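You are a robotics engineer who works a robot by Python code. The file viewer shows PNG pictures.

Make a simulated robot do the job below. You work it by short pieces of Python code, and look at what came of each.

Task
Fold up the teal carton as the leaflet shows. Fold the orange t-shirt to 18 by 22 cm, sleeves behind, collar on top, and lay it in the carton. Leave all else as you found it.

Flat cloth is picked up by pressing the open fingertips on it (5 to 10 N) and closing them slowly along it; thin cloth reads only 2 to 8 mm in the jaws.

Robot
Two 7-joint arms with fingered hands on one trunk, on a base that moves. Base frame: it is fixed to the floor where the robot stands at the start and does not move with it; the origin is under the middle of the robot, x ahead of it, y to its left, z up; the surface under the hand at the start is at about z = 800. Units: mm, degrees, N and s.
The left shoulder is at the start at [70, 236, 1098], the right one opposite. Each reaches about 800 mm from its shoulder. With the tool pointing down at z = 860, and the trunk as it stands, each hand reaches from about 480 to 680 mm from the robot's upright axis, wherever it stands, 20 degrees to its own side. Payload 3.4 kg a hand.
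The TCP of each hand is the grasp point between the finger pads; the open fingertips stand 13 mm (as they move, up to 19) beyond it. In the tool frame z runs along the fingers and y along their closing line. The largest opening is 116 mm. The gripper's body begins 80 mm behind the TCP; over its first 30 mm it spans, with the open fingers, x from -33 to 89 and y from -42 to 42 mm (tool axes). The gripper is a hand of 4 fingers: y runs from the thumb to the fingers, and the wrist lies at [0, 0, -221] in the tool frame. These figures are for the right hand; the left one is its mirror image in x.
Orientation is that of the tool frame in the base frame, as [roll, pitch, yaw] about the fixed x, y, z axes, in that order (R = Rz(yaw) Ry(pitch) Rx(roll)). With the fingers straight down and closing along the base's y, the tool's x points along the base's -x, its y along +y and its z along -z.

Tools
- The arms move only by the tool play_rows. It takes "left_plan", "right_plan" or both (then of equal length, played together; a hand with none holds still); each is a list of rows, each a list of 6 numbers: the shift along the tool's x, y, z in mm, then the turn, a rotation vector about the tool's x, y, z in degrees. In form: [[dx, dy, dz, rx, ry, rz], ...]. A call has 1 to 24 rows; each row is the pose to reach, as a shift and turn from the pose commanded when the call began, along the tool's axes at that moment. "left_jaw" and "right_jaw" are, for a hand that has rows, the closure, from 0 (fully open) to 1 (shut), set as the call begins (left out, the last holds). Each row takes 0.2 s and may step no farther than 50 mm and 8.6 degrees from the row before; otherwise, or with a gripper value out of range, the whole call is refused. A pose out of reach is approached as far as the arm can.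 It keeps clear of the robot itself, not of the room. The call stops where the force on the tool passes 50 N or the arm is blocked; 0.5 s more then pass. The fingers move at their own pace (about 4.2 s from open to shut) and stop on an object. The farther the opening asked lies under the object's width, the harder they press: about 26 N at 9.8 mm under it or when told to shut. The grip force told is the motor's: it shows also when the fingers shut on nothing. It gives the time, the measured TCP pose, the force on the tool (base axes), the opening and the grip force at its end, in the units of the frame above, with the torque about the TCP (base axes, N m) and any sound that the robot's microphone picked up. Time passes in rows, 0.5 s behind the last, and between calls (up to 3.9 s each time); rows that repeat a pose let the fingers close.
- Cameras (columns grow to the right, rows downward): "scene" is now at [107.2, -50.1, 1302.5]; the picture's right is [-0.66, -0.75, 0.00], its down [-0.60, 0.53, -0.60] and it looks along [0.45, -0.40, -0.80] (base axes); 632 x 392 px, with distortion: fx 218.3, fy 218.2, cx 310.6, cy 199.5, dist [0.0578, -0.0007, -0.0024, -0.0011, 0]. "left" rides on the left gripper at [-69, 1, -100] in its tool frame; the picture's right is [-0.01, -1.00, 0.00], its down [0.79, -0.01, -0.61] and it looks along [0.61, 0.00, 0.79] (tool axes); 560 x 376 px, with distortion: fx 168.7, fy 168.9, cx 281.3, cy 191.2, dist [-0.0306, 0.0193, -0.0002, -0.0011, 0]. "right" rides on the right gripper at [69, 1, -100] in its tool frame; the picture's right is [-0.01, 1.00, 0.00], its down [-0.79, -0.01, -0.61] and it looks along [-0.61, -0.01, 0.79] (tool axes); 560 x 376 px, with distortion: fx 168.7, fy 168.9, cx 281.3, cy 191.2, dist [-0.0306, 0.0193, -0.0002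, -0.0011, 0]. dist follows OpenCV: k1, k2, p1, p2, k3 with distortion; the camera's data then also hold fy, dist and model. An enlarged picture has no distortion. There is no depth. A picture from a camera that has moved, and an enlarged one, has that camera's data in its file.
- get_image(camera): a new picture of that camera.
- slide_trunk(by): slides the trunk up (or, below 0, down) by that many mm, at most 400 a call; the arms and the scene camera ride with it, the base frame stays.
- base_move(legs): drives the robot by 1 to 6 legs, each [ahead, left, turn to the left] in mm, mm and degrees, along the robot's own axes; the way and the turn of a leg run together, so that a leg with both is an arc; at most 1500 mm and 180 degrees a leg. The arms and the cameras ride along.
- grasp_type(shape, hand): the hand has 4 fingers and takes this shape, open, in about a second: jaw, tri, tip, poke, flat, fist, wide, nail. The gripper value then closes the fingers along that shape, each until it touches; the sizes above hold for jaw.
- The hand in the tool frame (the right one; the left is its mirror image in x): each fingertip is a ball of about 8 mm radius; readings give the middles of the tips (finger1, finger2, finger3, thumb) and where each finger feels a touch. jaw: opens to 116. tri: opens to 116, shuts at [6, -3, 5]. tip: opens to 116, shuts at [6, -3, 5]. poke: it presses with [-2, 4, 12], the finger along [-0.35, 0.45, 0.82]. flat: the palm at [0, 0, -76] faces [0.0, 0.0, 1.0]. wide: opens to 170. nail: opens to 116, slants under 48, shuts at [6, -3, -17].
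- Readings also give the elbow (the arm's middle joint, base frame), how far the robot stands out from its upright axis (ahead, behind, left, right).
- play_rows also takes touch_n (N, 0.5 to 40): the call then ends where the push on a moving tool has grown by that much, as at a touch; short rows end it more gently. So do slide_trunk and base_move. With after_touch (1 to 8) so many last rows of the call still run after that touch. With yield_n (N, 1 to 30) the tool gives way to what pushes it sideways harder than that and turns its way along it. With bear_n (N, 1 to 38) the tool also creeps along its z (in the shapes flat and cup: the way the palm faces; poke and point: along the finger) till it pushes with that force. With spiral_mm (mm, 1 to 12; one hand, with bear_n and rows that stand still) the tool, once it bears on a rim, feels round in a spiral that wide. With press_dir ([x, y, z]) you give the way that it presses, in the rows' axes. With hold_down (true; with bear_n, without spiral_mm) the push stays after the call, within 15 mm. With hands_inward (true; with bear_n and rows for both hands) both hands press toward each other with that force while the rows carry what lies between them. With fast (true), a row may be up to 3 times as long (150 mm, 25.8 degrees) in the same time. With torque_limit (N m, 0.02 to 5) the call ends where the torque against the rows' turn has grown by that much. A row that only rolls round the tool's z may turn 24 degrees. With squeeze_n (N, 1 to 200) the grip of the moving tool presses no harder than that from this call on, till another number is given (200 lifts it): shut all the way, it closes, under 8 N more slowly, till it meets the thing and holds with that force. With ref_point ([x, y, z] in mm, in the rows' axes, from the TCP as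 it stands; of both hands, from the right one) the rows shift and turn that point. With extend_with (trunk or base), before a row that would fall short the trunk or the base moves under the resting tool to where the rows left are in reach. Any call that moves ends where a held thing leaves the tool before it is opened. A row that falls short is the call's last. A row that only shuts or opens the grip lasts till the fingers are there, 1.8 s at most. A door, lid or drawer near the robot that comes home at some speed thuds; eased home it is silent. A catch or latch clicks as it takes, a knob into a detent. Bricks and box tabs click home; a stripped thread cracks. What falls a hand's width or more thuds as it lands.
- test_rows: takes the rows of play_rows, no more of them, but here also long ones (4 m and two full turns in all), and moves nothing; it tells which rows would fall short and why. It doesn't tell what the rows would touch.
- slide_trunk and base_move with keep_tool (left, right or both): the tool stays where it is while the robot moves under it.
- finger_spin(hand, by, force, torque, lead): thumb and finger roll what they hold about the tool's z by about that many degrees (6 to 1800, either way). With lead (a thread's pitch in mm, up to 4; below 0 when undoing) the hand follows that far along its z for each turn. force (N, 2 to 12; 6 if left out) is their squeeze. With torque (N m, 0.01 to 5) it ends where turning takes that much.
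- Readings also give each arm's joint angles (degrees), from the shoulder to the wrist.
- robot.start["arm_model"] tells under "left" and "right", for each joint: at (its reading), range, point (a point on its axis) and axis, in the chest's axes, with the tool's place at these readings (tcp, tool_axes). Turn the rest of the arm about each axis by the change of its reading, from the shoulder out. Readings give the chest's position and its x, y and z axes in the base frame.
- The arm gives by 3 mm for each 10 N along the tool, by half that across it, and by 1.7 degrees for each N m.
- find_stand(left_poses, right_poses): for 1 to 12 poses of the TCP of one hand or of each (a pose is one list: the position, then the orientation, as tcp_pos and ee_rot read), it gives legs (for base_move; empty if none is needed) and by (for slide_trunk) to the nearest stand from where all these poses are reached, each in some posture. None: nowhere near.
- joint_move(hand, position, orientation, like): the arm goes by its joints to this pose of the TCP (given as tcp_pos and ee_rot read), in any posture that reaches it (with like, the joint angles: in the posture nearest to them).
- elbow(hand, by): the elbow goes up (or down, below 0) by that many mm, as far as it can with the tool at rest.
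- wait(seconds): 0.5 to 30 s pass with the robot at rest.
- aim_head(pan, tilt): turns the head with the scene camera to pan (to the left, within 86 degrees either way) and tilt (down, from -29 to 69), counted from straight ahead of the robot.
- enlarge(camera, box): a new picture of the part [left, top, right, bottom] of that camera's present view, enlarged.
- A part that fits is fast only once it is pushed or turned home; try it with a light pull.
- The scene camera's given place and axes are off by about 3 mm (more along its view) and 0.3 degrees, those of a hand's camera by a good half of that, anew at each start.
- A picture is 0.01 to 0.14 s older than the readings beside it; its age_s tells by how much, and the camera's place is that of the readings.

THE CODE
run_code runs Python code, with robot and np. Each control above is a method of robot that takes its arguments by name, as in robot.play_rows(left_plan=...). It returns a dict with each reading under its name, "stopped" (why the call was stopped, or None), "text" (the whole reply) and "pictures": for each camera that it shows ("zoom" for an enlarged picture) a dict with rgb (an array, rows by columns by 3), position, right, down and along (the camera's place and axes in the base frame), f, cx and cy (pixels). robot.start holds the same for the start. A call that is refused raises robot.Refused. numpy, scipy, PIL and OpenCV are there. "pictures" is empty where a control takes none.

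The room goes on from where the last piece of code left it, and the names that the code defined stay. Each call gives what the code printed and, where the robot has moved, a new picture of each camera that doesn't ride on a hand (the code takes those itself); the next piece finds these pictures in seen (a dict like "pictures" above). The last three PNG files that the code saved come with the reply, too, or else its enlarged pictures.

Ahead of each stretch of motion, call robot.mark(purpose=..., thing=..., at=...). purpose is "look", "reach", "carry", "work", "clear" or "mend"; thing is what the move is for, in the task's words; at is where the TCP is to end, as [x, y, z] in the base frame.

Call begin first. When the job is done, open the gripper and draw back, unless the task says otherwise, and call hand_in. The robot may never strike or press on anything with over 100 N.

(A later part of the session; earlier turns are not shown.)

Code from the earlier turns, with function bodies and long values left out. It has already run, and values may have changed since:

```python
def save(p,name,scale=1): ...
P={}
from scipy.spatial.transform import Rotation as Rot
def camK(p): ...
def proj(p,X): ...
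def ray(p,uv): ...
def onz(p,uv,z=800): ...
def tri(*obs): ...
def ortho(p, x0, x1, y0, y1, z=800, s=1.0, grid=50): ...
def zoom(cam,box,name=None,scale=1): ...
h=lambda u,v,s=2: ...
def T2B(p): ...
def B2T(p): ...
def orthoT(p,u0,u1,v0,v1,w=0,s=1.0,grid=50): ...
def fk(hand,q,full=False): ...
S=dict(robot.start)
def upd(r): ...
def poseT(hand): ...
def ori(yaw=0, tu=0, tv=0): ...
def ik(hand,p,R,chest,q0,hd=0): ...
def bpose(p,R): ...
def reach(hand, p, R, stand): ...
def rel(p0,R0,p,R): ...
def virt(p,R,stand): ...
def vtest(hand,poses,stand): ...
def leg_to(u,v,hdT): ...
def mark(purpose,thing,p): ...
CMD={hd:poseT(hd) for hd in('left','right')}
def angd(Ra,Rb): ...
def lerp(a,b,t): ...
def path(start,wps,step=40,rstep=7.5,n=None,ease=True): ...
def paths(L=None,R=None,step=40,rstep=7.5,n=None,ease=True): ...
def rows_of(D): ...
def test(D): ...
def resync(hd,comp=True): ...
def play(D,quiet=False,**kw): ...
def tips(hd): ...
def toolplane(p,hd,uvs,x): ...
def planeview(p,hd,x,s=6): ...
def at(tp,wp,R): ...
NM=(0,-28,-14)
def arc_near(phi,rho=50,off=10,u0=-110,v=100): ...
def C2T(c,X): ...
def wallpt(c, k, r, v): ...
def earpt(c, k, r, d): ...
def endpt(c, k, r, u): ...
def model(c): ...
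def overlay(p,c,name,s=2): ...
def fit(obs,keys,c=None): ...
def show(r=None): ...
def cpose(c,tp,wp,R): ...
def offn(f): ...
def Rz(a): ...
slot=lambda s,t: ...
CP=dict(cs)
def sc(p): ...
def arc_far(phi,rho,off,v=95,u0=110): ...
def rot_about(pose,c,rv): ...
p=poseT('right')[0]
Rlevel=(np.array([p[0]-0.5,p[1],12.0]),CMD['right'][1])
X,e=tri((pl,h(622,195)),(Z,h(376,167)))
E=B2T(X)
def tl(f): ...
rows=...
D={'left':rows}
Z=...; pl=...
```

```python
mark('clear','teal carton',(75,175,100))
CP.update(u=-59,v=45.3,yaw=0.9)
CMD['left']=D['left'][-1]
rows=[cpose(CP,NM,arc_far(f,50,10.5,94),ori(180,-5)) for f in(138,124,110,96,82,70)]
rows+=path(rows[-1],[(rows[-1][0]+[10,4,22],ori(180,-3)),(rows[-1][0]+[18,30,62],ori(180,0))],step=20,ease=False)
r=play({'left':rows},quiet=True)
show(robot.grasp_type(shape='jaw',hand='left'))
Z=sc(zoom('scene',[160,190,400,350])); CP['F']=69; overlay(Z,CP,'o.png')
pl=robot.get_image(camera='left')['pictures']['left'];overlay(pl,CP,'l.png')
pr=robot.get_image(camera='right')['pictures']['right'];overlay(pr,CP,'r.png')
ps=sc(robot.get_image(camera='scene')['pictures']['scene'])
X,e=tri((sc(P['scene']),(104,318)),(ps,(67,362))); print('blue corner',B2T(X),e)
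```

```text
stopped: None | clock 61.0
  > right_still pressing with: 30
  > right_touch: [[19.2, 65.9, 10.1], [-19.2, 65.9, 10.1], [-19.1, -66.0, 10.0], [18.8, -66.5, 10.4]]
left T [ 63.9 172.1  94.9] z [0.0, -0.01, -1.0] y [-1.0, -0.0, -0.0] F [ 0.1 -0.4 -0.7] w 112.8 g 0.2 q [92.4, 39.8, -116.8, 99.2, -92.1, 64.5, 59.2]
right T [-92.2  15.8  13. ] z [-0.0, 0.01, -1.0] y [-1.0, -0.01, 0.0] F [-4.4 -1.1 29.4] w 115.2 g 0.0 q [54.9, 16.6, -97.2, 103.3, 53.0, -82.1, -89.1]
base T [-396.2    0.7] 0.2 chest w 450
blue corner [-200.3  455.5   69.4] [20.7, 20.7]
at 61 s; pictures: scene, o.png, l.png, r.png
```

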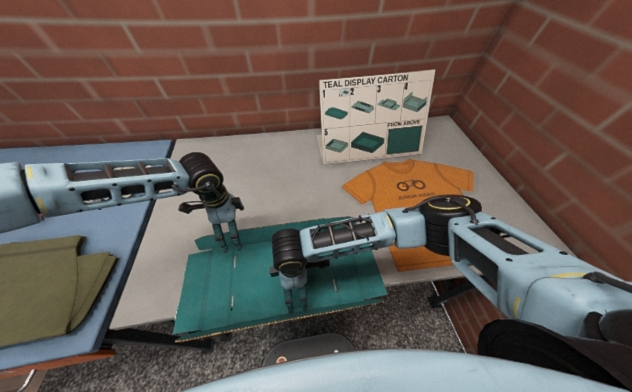

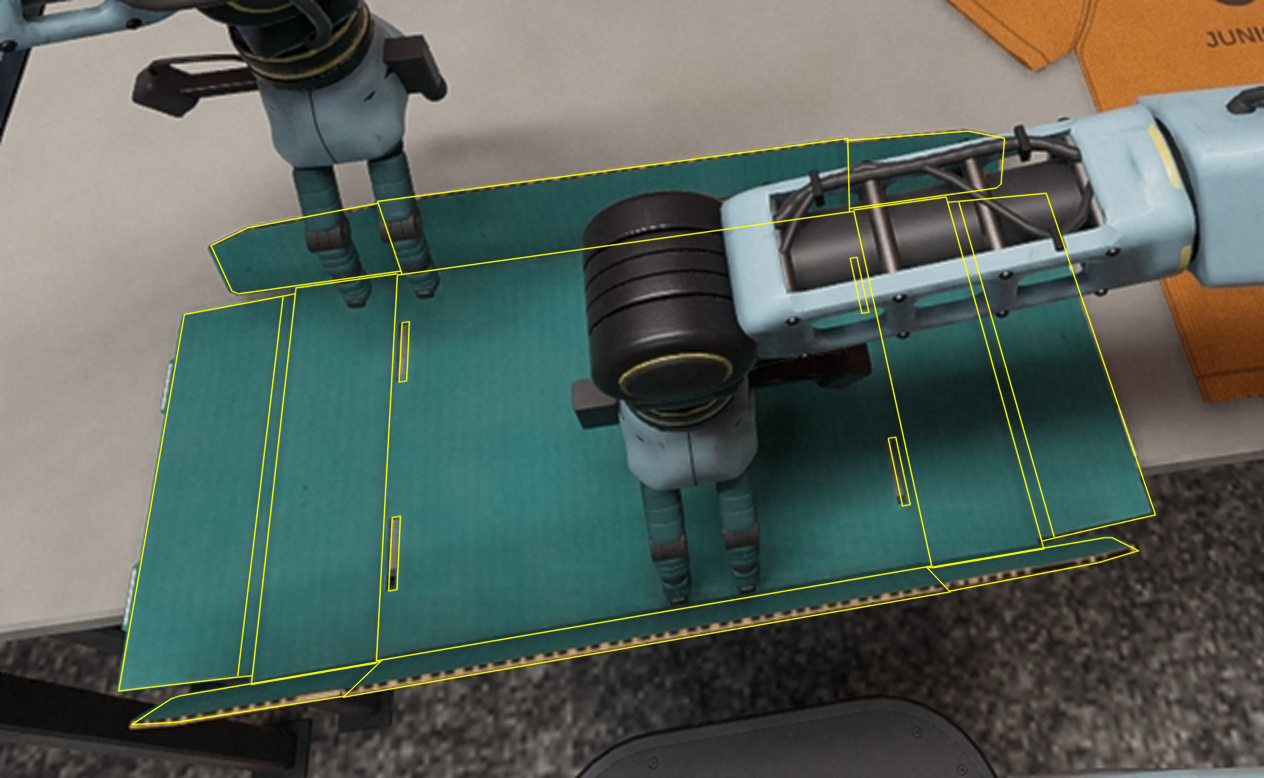

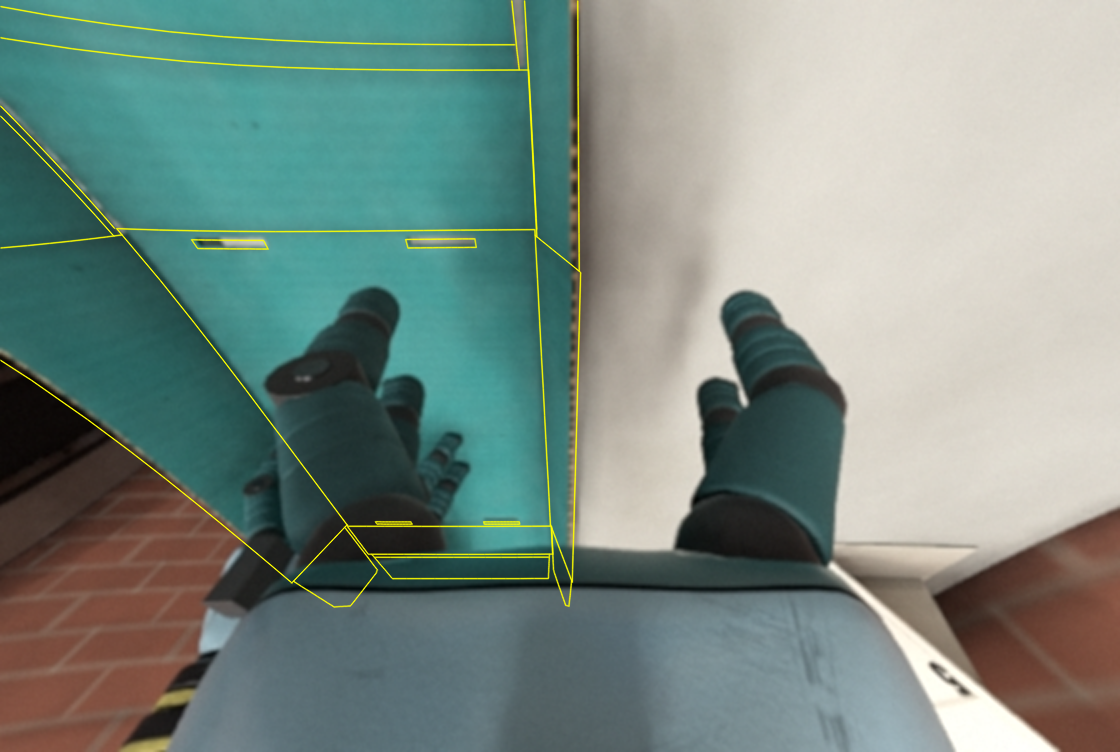

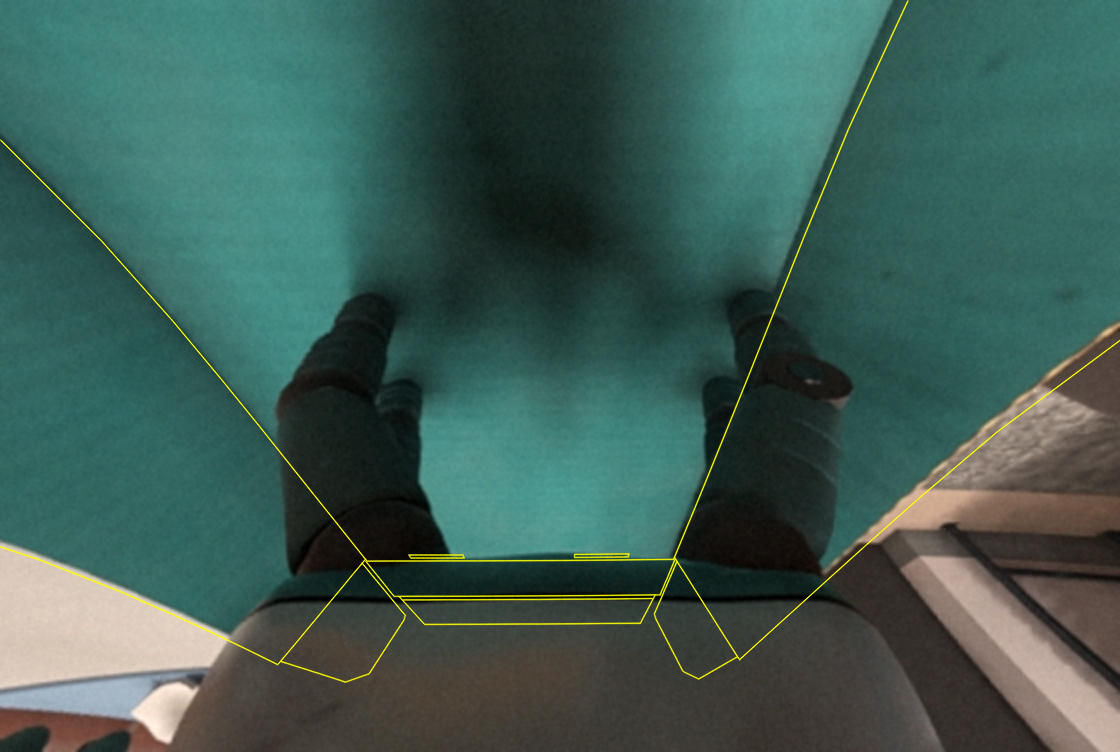

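```python
def fingers(pose,opening):
    p,R=pose; yt=8+opening/2; zt=-82+np.sqrt(max(90**2-(yt-28)**2,0)) if opening<80 else 5
    return [(p+R@[x,s*yt,zt],p+R@[x,s*28,-82]) for x in(19,-19) for s in(1,-1)]
def clear(pts,pose,opening):
    m=1e9
    for a,b in fingers(pose,opening):
        t=np.clip((pts-a)@(b-a)/((b-a)@(b-a)),0,1); d=np.linalg.norm(pts-(a+t[:,None]*(b-a)),axis=1)-(8+3.5*t); m=min(m,d.min())
    return m
def earpts(c,k,e):
    c=dict(c); c[k]=e
    return C2T(c,[earpt(c,k,r,d) for d in np.arange(0,105,4.) for r in np.linspace(3,np.interp(d,[0,79,104],[60.5,55,45]),14)])
def earhand(c,k,psi,w=40,Rr=66,yaw=180):
    s=-1 if k[0]=='N' else 1; t=1 if k[1]=='L' else -1; hp=wallpt(c,k[0],42,t*146.5); a=np.radians(psi)
    return cpose(c,(0,0,0),(hp[0]-s*Rr*np.sin(a),hp[1]+t*Rr*np.cos(a),w),ori(yaw))
def psi_for(c,k,e,opening=16,gap=1,**kw):
    pts=earpts(c,k,e)
    for psi in np.arange(e-80,e,0.5):
        if clear(pts,earhand(c,k,psi,**kw),opening)<gap: return psi
for e in(0,30,60,90,120,138): print(e,psi_for(CP,'FL',e,w=34),psi_for(CP,'FL',e,gap=8,w=34))
for k in('FL','NL'):
    print(k,[earhand(CP,k,a,w=34)[0] for a in(-50,0,50,105)])
for dz in(0,70):
    print(vtest('left',[earhand(CP,'FL',-50,w=34),earhand(CP,'FL',105,w=34),earhand(CP,'FL',95,w=105),earhand(CP,'NL',0,w=85),earhand(CP,'NL',-50,w=85),earhand(CP,'NL',-50,w=34),earhand(CP,'NL',0,w=34),earhand(CP,'NL',105,w=34),earhand(CP,'NL',95,w=105)],(-396.2,0.7,0.2,dz)).split('\n')[0])
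```

```text
0 -33.0 -40.5
30 -12.0 -20.5
60 19.5 11.5
90 63.0 56.0
120 85.5 77.5
138 101.0 93.0
FL [array([113.6, 237. ,  34. ]), array([ 62.7, 259.7,  34. ]), array([ 12.5, 235.4,  34. ]), array([  0.3, 175.7,  34. ])]
NL [array([-237.6,  231.4,   34. ]), array([-187.4,  255.8,   34. ]), array([-136.5,  233. ,   34. ]), array([-122.4,  173.7,   34. ])]
left hand would fall short: row 4, 5, 6, 7 (row 4: joint 4 at its end (1 is at the shoulder); short by 54.0 mm and 0.0 degrees; another posture of the arm reaches the last pose; with extend_with the robot looks for a place from which the rows are in reach)
left hand would fall short: row 5 (row 5: joint 4 at its end (1 is at the shoulder); short by 10.0 mm and 0.0 degrees; another posture of the arm reaches the last pose; with extend_with the robot looks for a place from which the rows are in reach)
at 61 s; pictures: scene
```

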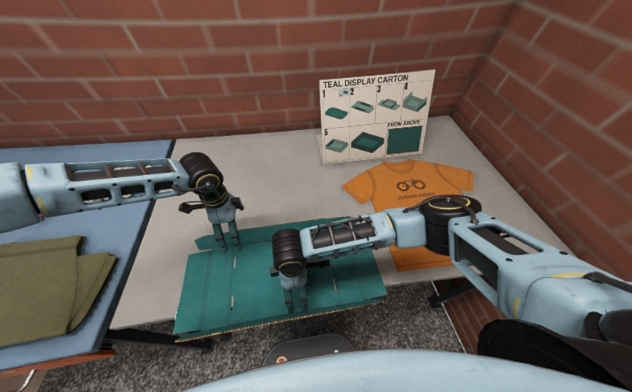

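```python
mark('reach','teal carton',(108,243,34))
show(robot.slide_trunk(by=100,keep_tool='both'))
resync('left');resync('right')
def ear_rows(c,k,p0=-43,p1=102,n=15): return [earhand(c,k,a,w=34) for a in np.linspace(p0,p1,n)]
a0=earhand(CP,'FL',-46,w=34)
rows=path(CMD['left'],[(a0[0]+[-8,-12,58],a0[1]),(a0[0]+[6,0,40],a0[1]),a0],n=15)
r=play({'left':rows},left_jaw=0.86)
mark('work','teal carton',earhand(CP,'FL',102,w=34)[0])
r=play({'left':ear_rows(CP,'FL',-38)})
pl=robot.get_image(camera='left')['pictures']['left'];c=dict(CP);c['FL']=138;overlay(pl,c,'l.png')
Z=sc(zoom('scene',[170,180,390,330])); overlay(Z,c,'o.png')
pr=robot.get_image(camera='right')['pictures']['right'];overlay(pr,c,'r.png')
```

```text
stopped: None | clock 63.1
  > right_still pressing with: 30
  > right_touch: [[19.2, 66.3, 10.3], [-18.4, 66.5, 9.8], [-18.6, -66.3, 9.6], [19.9, -65.2, 10.2]]
left T [ 63.2 171.5  94.4] z [0.0, -0.01, -1.0] y [-1.0, -0.0, -0.0] F [-0.4  0.1 -0.4] w 115.9 g 0.0 q [80.5, 32.8, -120.0, 86.6, -97.2, 54.4, 58.1]
right T [-92.2  16.   13.2] z [0.0, 0.0, -1.0] y [-1.0, -0.01, -0.0] F [-4.3 -2.8 31.3] w 115.9 g 0.1 q [47.2, 11.5, -102.6, 85.1, 47.1, -69.4, -93.9]
base T [-396.2    0.7] 0.2 chest w 548
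stopped: None | clock 66.5
  > left_touch: [-, [19.2, 41.6, -21.0], -, -]
  > right_still pressing with: 30
  > right_touch: [[19.0, 65.9, 9.8], [-19.9, 66.4, 9.6], [-19.5, -65.7, 10.1], [19.3, -65.7, 9.0]]
left T [111.2 240.1  35.6] z [-0.0, 0.0, -1.0] y [-1.0, -0.02, 0.0] F [ 1.  -0.4  0.5] w 15.6 g 0.1 q [70.0, 29.4, -116.3, 60.9, -88.9, 50.2, 36.1]
right T [-92.   16.1  13. ] z [-0.0, 0.01, -1.0] y [-1.0, -0.01, 0.0] F [-4.1 -2.5 29.7] w 114.5 g 0.0 q [47.2, 11.5, -102.5, 85.0, 47.3, -69.3, -94.1]
base T [-396.2    0.7] 0.2 chest w 548
stopped: None | clock 70.1
  > left_touch: [-, -, [23.3, -47.1, -30.0], -]
  > right_still pressing with: 30
  > right_touch: [[19.1, 65.9, 10.4], [-19.0, 66.1, 10.6], [-18.7, -66.2, 9.0], [19.7, -66.7, 9.8]]
left T [ -0.5 179.6  35. ] z [0.0, 0.0, -1.0] y [-1.0, -0.02, -0.0] F [-0.3  0.3 -0.3] w 15.5 g 0.0 q [70.7, 36.1, -120.5, 92.0, -112.1, 50.5, 69.2]
right T [-92.2  16.1  13.1] z [-0.0, 0.0, -1.0] y [-1.0, -0.01, 0.0] F [-4.6 -2.2 30.2] w 115.7 g 0.2 q [47.2, 11.4, -102.6, 84.9, 47.2, -69.4, -94.1]
base T [-396.2    0.7] 0.2 chest w 549
at 70 s; pictures: scene, l.png, o.png, r.png
```

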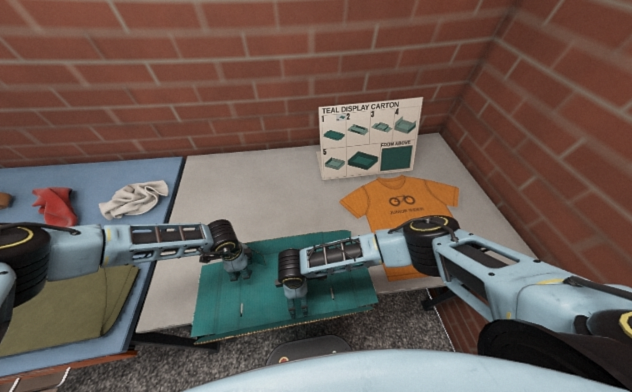

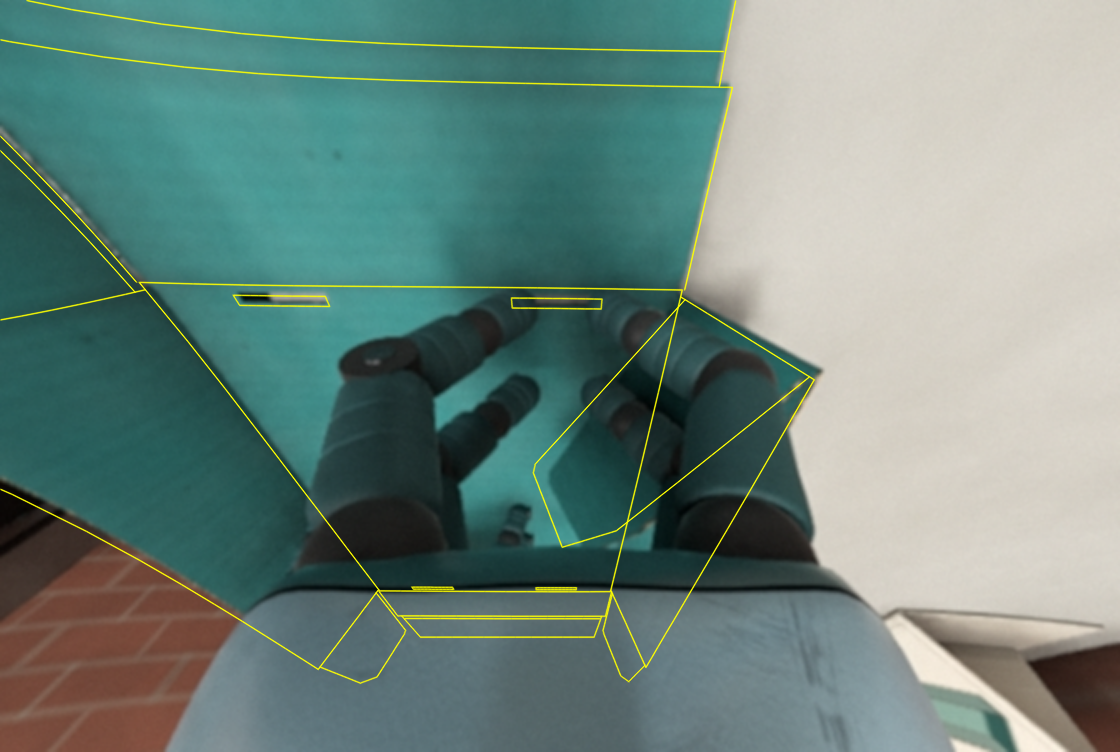

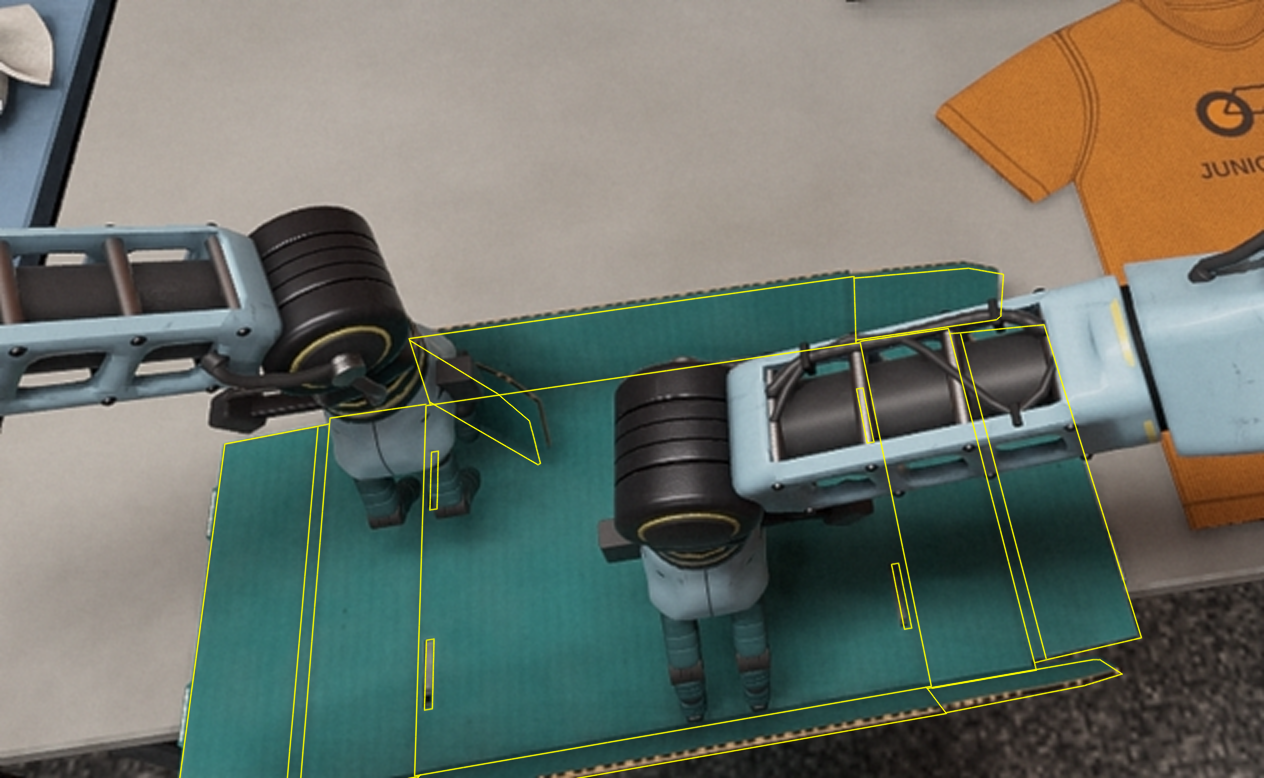

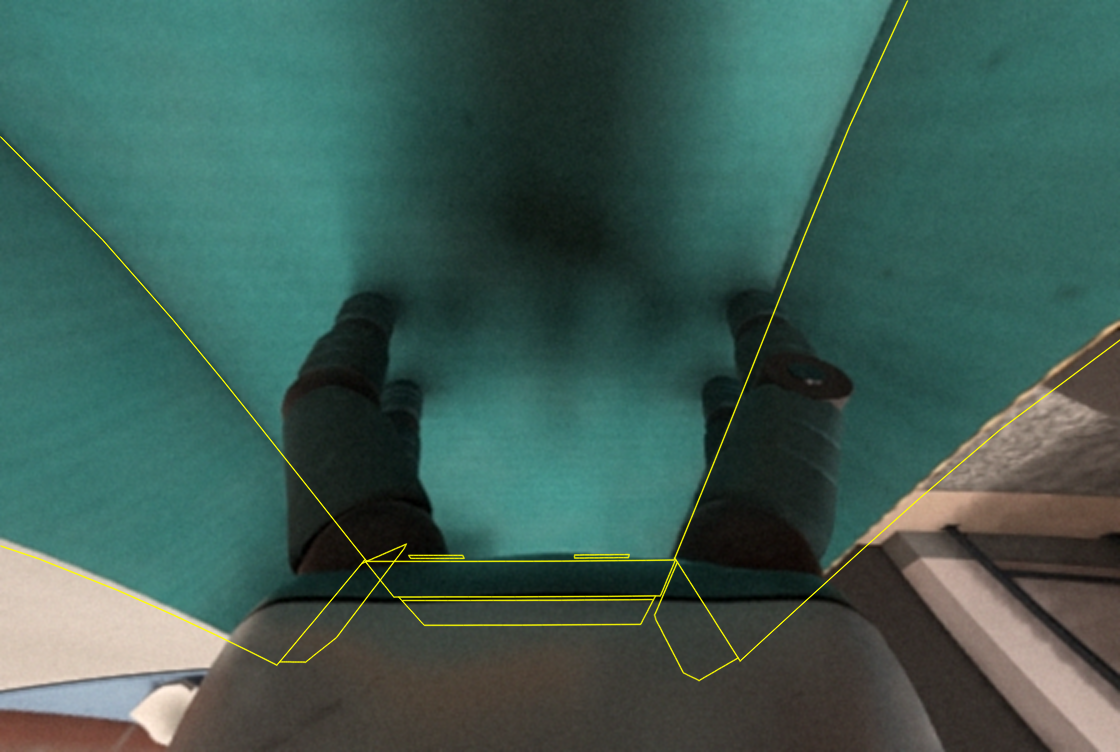

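```python
print(toolplane(pl,'left',[h(375,362)],-30),toolplane(pl,'left',[h(484,325),h(520,310)],-19),S['left_fingertips'])
rows=[earhand(CP,'FL',a,w=34) for a in(109,115,119,119,110,96,82)]
mark('work','teal carton',rows[2][0])
b0=earhand(CP,'NL',-62,w=34,Rr=72); R0=b0[1]
rows+=path(rows[-1],[earhand(CP,'FL',58,w=42),(C2T(CP,(55,218,62)),R0),(C2T(CP,(0,225,80)),R0),(C2T(CP,(-130,215,86)),R0),(b0[0]+[8,12,46],R0),(b0[0]+[0,6,20],R0),b0],step=32)
D={'left':rows}
if test(D):
    r=play(D)
    Z=sc(zoom('scene',[170,205,390,355])); c=dict(CP);c['FL']=80; overlay(Z,c,'o.png')
    pl=robot.get_image(camera='left')['pictures']['left'];overlay(pl,c,'l.png')
```

```text
[[-30.   38.9 -43. ]] [[-19.   24.8  -5.5]
 [-19.   14.6   5.5]] [[-19.1, 16.8, 4.8], [19.3, 15.4, 5.1], [18.6, -15.5, 4.7], [-19.6, -16.3, 4.7]]
21 rows: every row is in reach
stopped: None | clock 74.9
  > right_still pressing with: 30
  > right_touch: [[19.7, 65.7, 9.9], [-18.7, 65.6, 9.9], [-18.7, -66.0, 11.2], [19.3, -66.6, 9.6]]
left T [-250.2  221.9   34.1] z [0.0, 0.0, -1.0] y [-1.0, -0.02, -0.0] F [-0.6  0.3 -0.3] w 15.7 g 0.0 q [45.7, 62.0, -123.3, 128.4, -162.5, 59.6, 97.3]
right T [-92.1  16.2  13.2] z [0.0, 0.01, -1.0] y [-1.0, -0.01, -0.0] F [-3.9 -2.6 30.4] w 116.0 g 0.0 q [47.2, 11.5, -102.6, 84.9, 47.2, -69.3, -94.1]
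base T [-396.2    0.7] 0.2 chest w 549
at 75 s; pictures: scene, o.png, l.png
```

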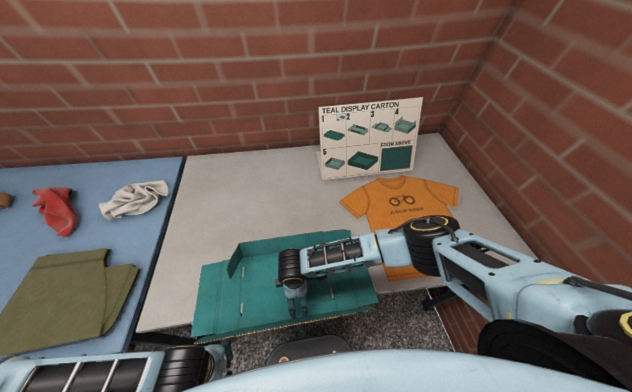

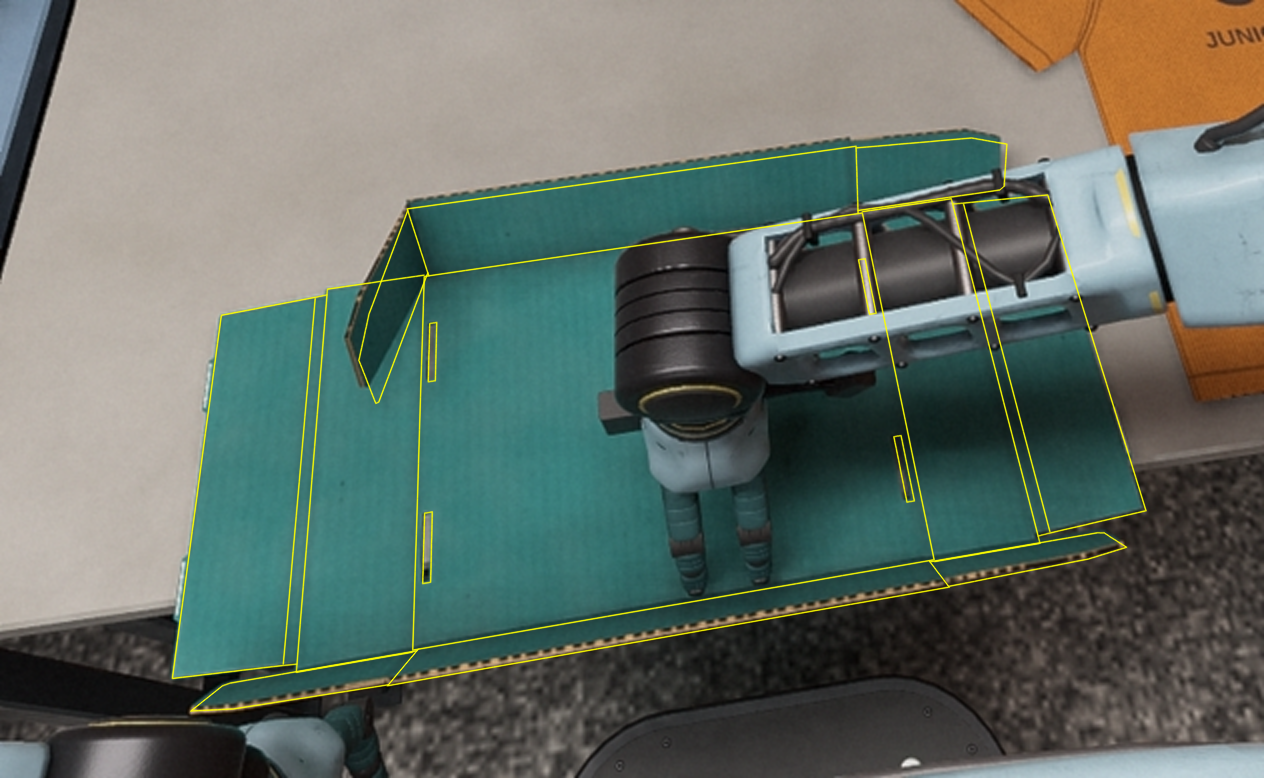

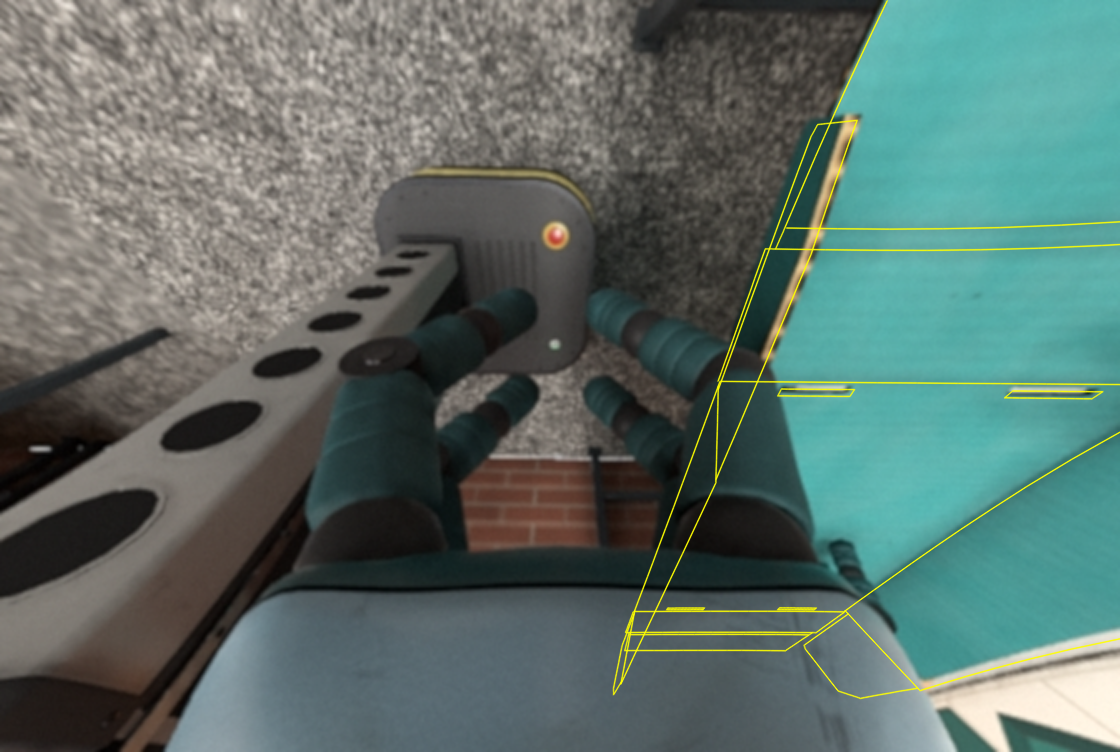

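```python
CP['FL']=73
CP=fit([(Z,h(408,200),lambda c:wallpt(c,'F',62,146.5)),(Z,h(850,137),lambda c:wallpt(c,'F',62,-146.5)),(Z,h(348,340),lambda c:earpt(c,'FL',45,104)),(Z,h(361,386),lambda c:earpt(c,'FL',5,103))],['F','FL'])
mark('work','teal carton',earhand(CP,'NL',119,w=34)[0])
rows=[earhand(CP,'NL',-54,w=34,Rr=70)]+[earhand(CP,'NL',a,w=34) for a in list(np.linspace(-42,108,13))+[116,120,120,110,95]]
rows+=path(rows[-1],[earhand(CP,'NL',72,w=48),earhand(CP,'NL',55,w=75),earhand(CP,'NL',55,w=112)],step=24,ease=False)
D={'left':rows}
if test(D):
    r=play(D)
    Z=sc(zoom('scene',[170,205,390,355])); c=dict(CP);c['NL']=75; overlay(Z,c,'o.png')
    pl=robot.get_image(camera='left')['pictures']['left'];overlay(pl,c,'l.png')
```

```text
{'F': 62.1, 'FL': 77.1} res [ 0.2  0.4  1.7  1.  -1.  -1.2  1.   0.8]
24 rows: every row is in reach
stopped: None | clock 80.4
  > right_still pressing with: 30
  > right_touch: [[18.9, 66.1, 10.5], [-18.5, 66.7, 9.7], [-19.0, -66.1, 10.3], [18.8, -65.7, 9.6]]
left T [-132.8  228.8  111.8] z [0.0, 0.0, -1.0] y [-1.0, -0.02, -0.0] F [ 0.2 -0.1 -0.6] w 15.7 g 0.0 q [67.9, 66.7, -117.5, 131.4, -132.1, 63.2, 78.4]
right T [-92.2  16.1  13.1] z [-0.0, 0.0, -1.0] y [-1.0, -0.01, 0.0] F [-4.2 -2.3 30.5] w 115.7 g 0.0 q [47.2, 11.4, -102.6, 84.8, 47.3, -69.4, -94.1]
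base T [-396.2    0.7] 0.2 chest w 549
at 80 s; pictures: scene, o.png, l.png
```

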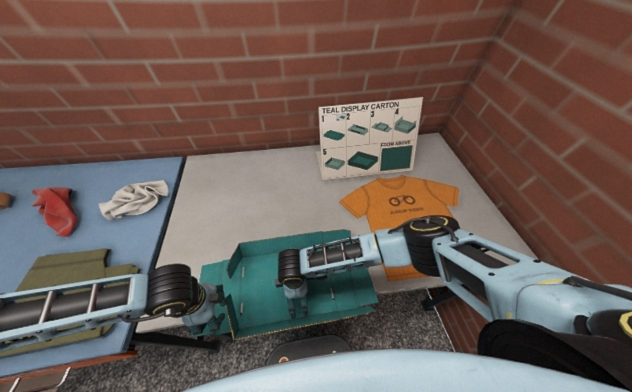

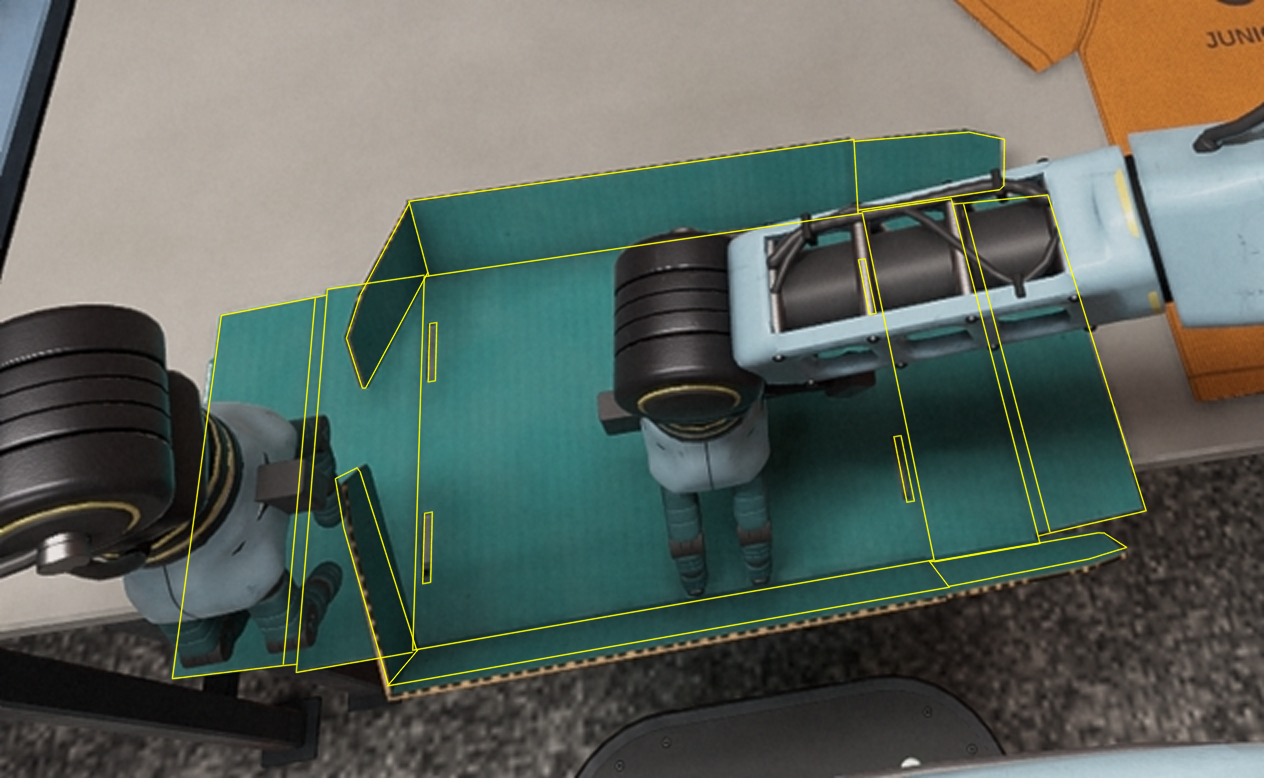

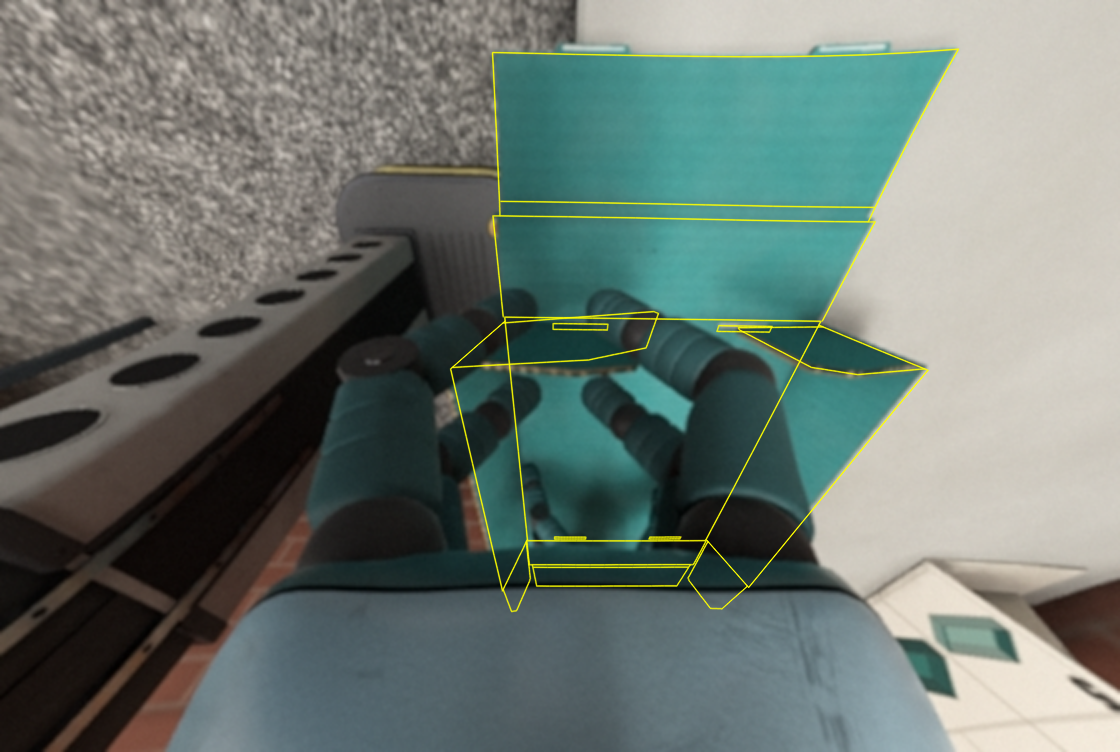

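```python
CP.update(NL=78,N=63)
def earhand(c,k,psi,w=34,Rr=66,yaw=180):
    s=-1 if k[0]=='N' else 1; t=1 if k[1]=='L' else -1; hp=wallpt(c,k[0],42,t*146.5); a=np.radians(psi)
    return cpose(c,(0,0,0),(hp[0]-s*Rr*np.sin(a),hp[1]+t*Rr*np.cos(a),w),ori(yaw))
Rc=Rz(CP['yaw'])@ori(180); cp=lambda u,v,w:(C2T(CP,(u,v,w)),Rc)
mark('reach','teal carton',cp(-78,55,13)[0])
f0=earhand(CP,'FR',-62,Rr=72)
rowsL=path(CMD['left'],[cp(-86,120,112),cp(-88,60,98),cp(-88,55,86)],n=17)+[cp(-88,55,72),cp(-87,55,58),cp(-85,55,44),cp(-82,55,32),cp(-80,55,23),cp(-79,55,18),cp(-78,55,17)]
p=poseT('right')[0]
rowsR=[(np.array([p[0],p[1],w]),CMD['right'][1]) for w in(14,32,58)]
rowsR+=path(rowsR[-1],[cp(-15,-60,90),cp(60,-130,98),cp(150,-178,96),(f0[0]+[2,0,40],Rc),f0],n=21)
D={'left':rowsL,'right':rowsR}
if test(D):
    r=play(D,left_jaw=0,right_jaw=0.86,quiet=True)
    r=play({'left':[cp(-78,55,15)]*4},bear_n=20,hold_down=True)
    Z=sc(zoom('scene',[170,205,390,355])); c=dict(CP);c['N']=88; overlay(Z,c,'o.png')
    pl=robot.get_image(camera='left')['pictures']['left'];overlay(pl,c,'l.png')
    pr=robot.get_image(camera='right')['pictures']['right'];overlay(pr,c,'r.png')
```

```text
24 rows: every row is in reach
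stopped: None | clock 87.2
  > left_still pressing with: 20
  > left_touch: [[-17.8, 46.1, -41.9], [19.2, 45.7, -42.7], [18.7, -67.0, 9.5], [-18.9, -66.5, 10.5]]
  > right_touch: [-, [-19.0, 42.0, -21.4], -, -]
left T [-137.2   98.2   13.1] z [0.01, -0.0, -1.0] y [-1.0, -0.02, -0.01] F [-5.7  1.8 17.4] w 114.8 g 0.1 q [52.9, 31.9, -114.7, 106.5, -138.8, 63.1, 95.2]
right T [ 137.3 -134.1   33.4] z [-0.0, -0.0, -1.0] y [-1.0, -0.01, 0.0] F [ 1.3 -1.4  3.1] w 17.1 g 0.1 q [56.9, 12.6, -88.2, 43.4, 70.4, -63.3, -145.4]
base T [-396.2    0.7] 0.2 chest w 548
at 87 s; pictures: scene, o.png, l.png, r.png
```

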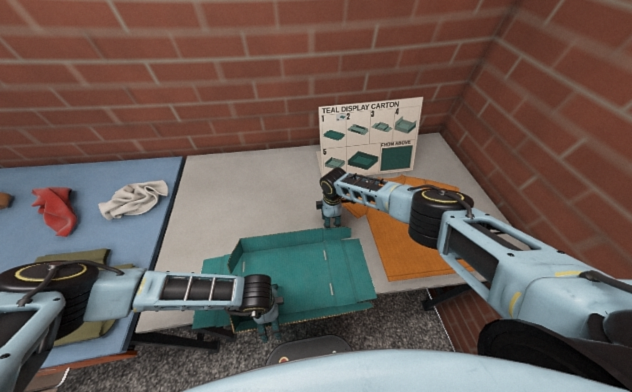

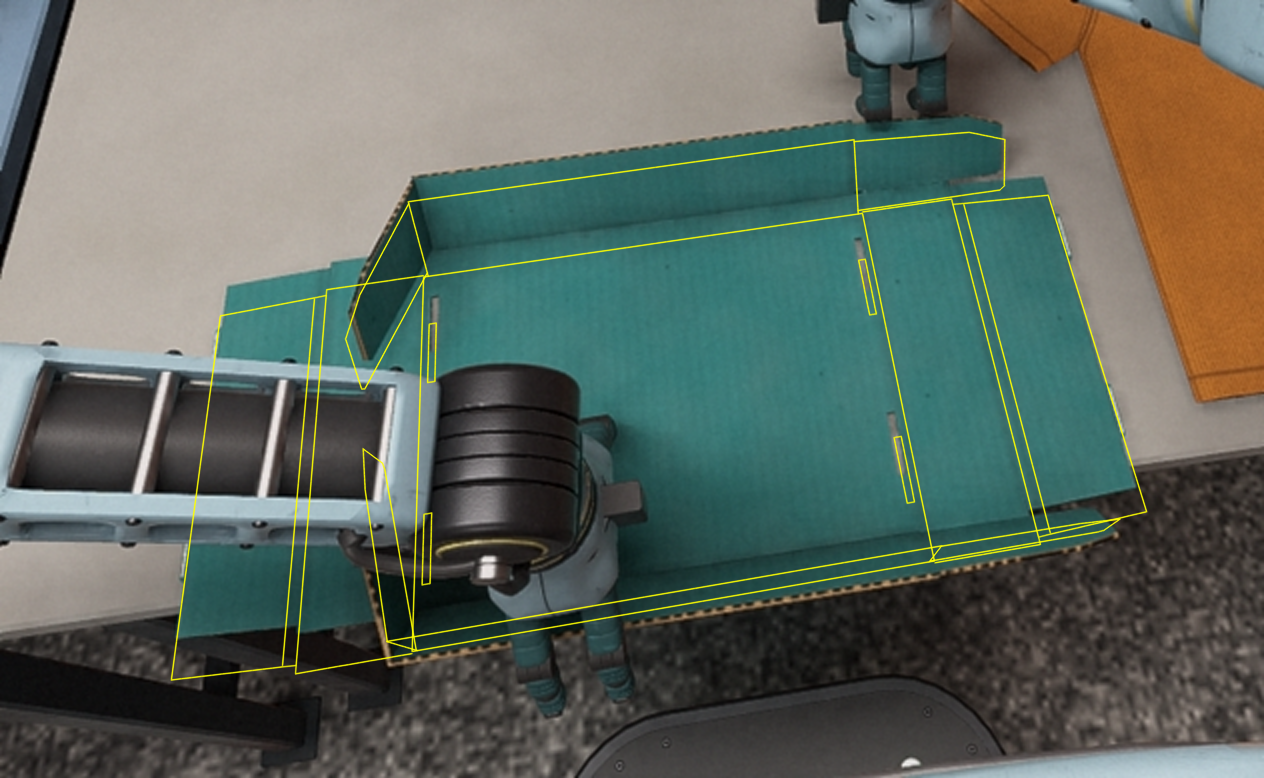

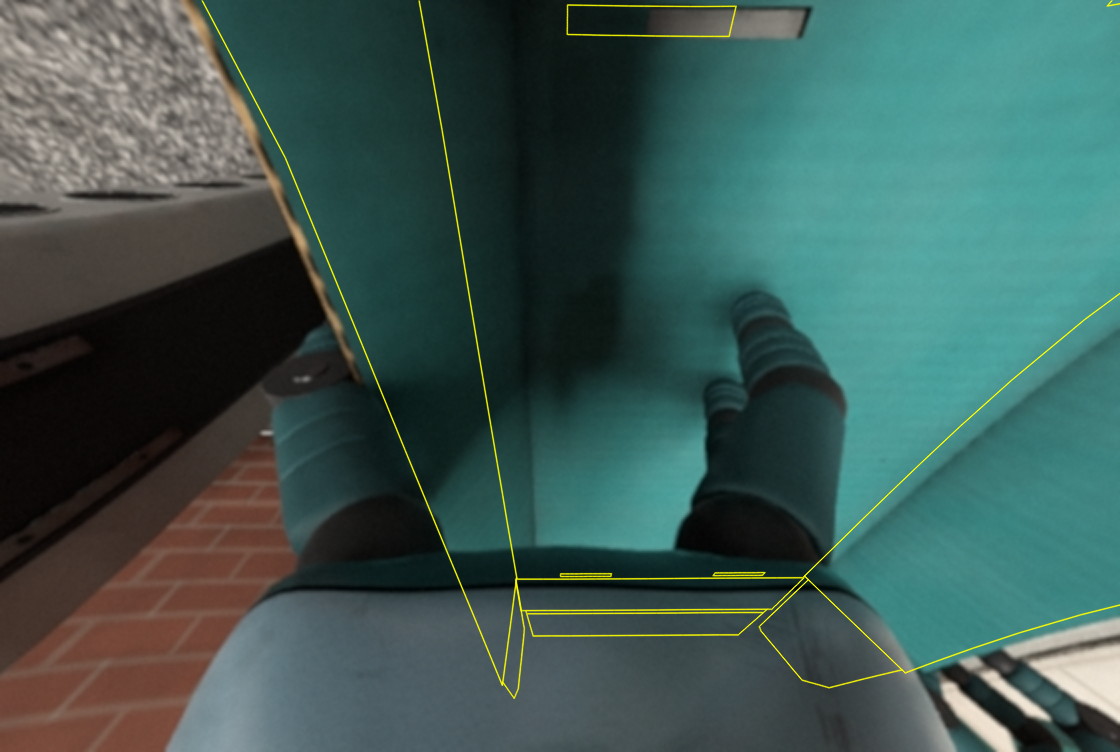

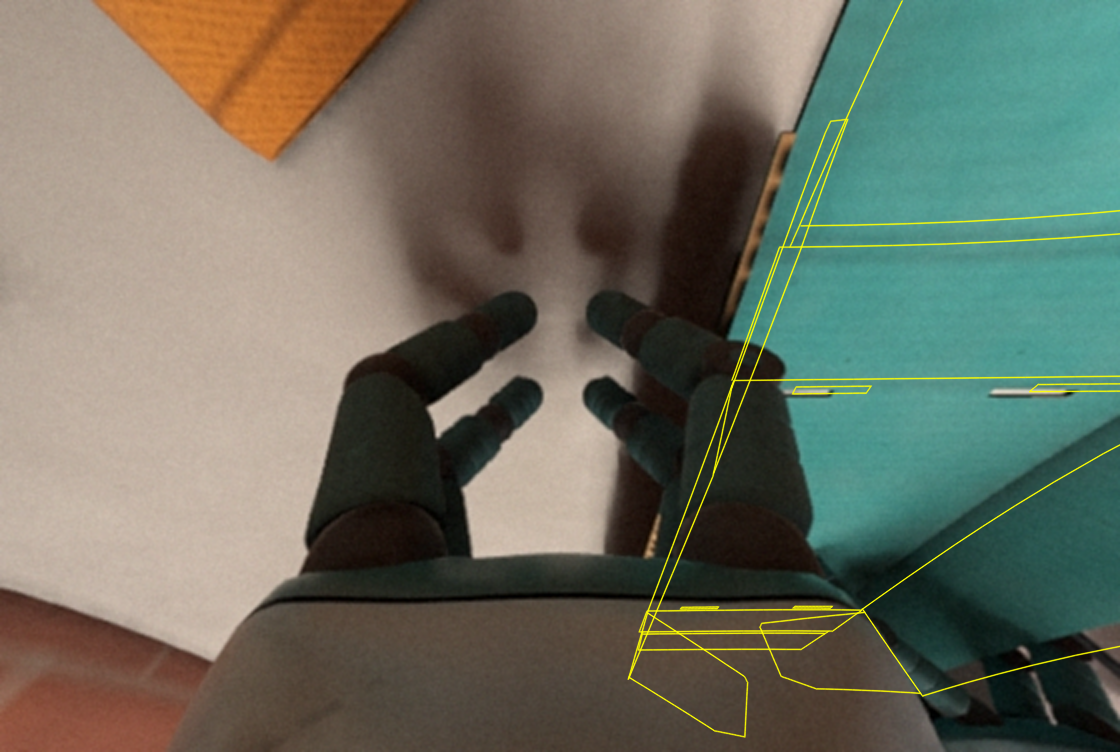

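```python
CP=fit([(Z,h(178,636),lambda c:endpt(c,'L',131,-103.5)),(Z,h(227,286),lambda c:endpt(c,'L',131,103.5)),(Z,h(1135,488),lambda c:endpt(c,'R',131,-103.5)),(Z,h(1044,177),lambda c:endpt(c,'R',131,103.5)),
 (Z,h(413,177),lambda c:wallpt(c,'F',62,146.5)),(Z,h(389,663),lambda c:wallpt(c,'N',62,146.5)),(Z,h(1117,535),lambda c:earpt(c,'NR',45,104)),(Z,h(352,312),lambda c:earpt(c,'FL',45,104))],['u','v','yaw','N','F','FL'])
Rc=Rz(CP['yaw'])@ori(180)
resync('right')
def ear_sweep(k): return [earhand(CP,k,a) for a in list(np.linspace(-42,108,13))+[116,120,120,110,95]]
mark('work','teal carton',earhand(CP,'FR',120)[0])
rows=[earhand(CP,'FR',-50,Rr=68)]+ear_sweep('FR')
b0=earhand(CP,'NR',-62,Rr=74)
rows2=path(rows[-1],[earhand(CP,'FR',58,w=42),cp(55,-218,62),cp(0,-225,80),cp(-130,-215,86),(b0[0]+[8,-12,46],Rc),(b0[0]+[0,-6,20],Rc),b0],step=32)
rows3=[earhand(CP,'NR',-54,Rr=70)]+ear_sweep('NR')
test({'right':rows+rows2}); test({'right':rows2+rows3})
```

```text
{'u': -41.7, 'v': 44.9, 'yaw': 0.1, 'N': 60.4, 'F': 64.2, 'FL': 77.6} res [-1.3  0.3  0.1 -0.8  1.3 -0.3  0.5 -0.1 -0.4 -0.5 -0.9  0.3  1.  -0.5 -0.   0.1]
33 rows: every row is in reach
33 rows: every row is in reach
at 87 s; pictures: scene
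```

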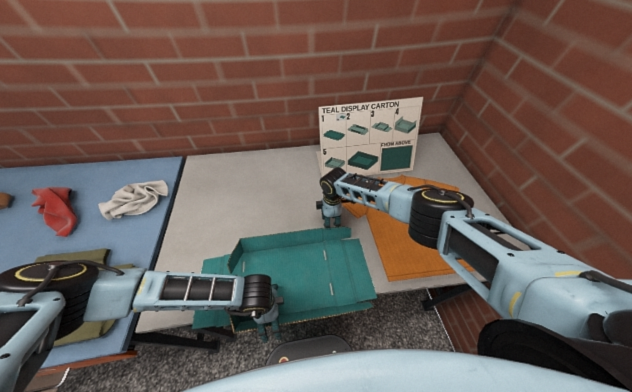

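```python
r=play({'right':rows})
mark('reach','teal carton',b0[0])
resync('left'); print(CMD['left'][0])
pL=CMD['left'][0].copy(); pL[0]=-137.0; pL[2]=9.0
r=play({'right':rows2,'left':[(pL,CMD['left'][1])]*len(rows2)},left_jaw=0.27); print(S['left_fingertips'])
Z=sc(zoom('scene',[170,205,390,355])); c=dict(CP);c.update(N=88,u=-57,FR=77); overlay(Z,c,'o.png')
pl=robot.get_image(camera='left')['pictures']['left'];overlay(pl,c,'l.png')
pr=robot.get_image(camera='right')['pictures']['right'];overlay(pr,c,'r.png')
```

```text
stopped: None | clock 92.6
  > left_still pressing with: 20
  > left_touch: [[-19.1, 44.7, -43.1], [19.5, 44.3, -42.7], [19.3, -66.4, 10.9], [-19.0, -66.3, 11.2]]
  > right_touch: [-, -, [-26.4, -48.1, -33.8], -]
left T [-136.7   97.8   13.2] z [0.01, 0.0, -1.0] y [-1.0, -0.02, -0.01] F [-4.5  1.  19.2] w 116.0 g 0.1 q [52.8, 31.7, -114.6, 106.5, -139.3, 63.4, 95.8]
right T [ 22.2 -95.9  33.2] z [0.0, -0.0, -1.0] y [-1.0, -0.0, 0.0] F [-1.1 -0.9  0.7] w 16.9 g 0.0 q [54.1, 25.8, -96.0, 81.1, 58.9, -65.5, -116.0]
base T [-396.2    0.7] 0.2 chest w 549
[-136.    97.7    7.4]
stopped: None | clock 96.0
  > left_touch: [[-18.7, 43.4, -43.6], [19.0, 43.1, -42.7], [18.2, -61.8, 12.5], [-19.1, -61.5, 11.9]]
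left T [-136.9   97.5   14. ] z [0.01, -0.0, -1.0] y [-1.0, -0.02, -0.01] F [-2.1  0.6 16.9] w 105.3 g 5.1 q [52.7, 31.8, -114.7, 106.6, -139.4, 63.3, 95.8]
right T [-236.4 -136.8   32.8] z [0.0, -0.0, -1.0] y [-1.0, -0.0, 0.0] F [-0.6 -0.7 -0.4] w 16.9 g 0.0 q [35.7, 46.7, -109.5, 123.7, 21.9, -71.7, -83.0]
base T [-396.2    0.7] 0.2 chest w 549
[[-18.7, 57.9, 7.2], [19.1, 58.3, 6.5], [19.3, -57.7, 4.9], [-19.0, -58.5, 5.6]]
at 96 s; pictures: scene, o.png, l.png, r.png
```

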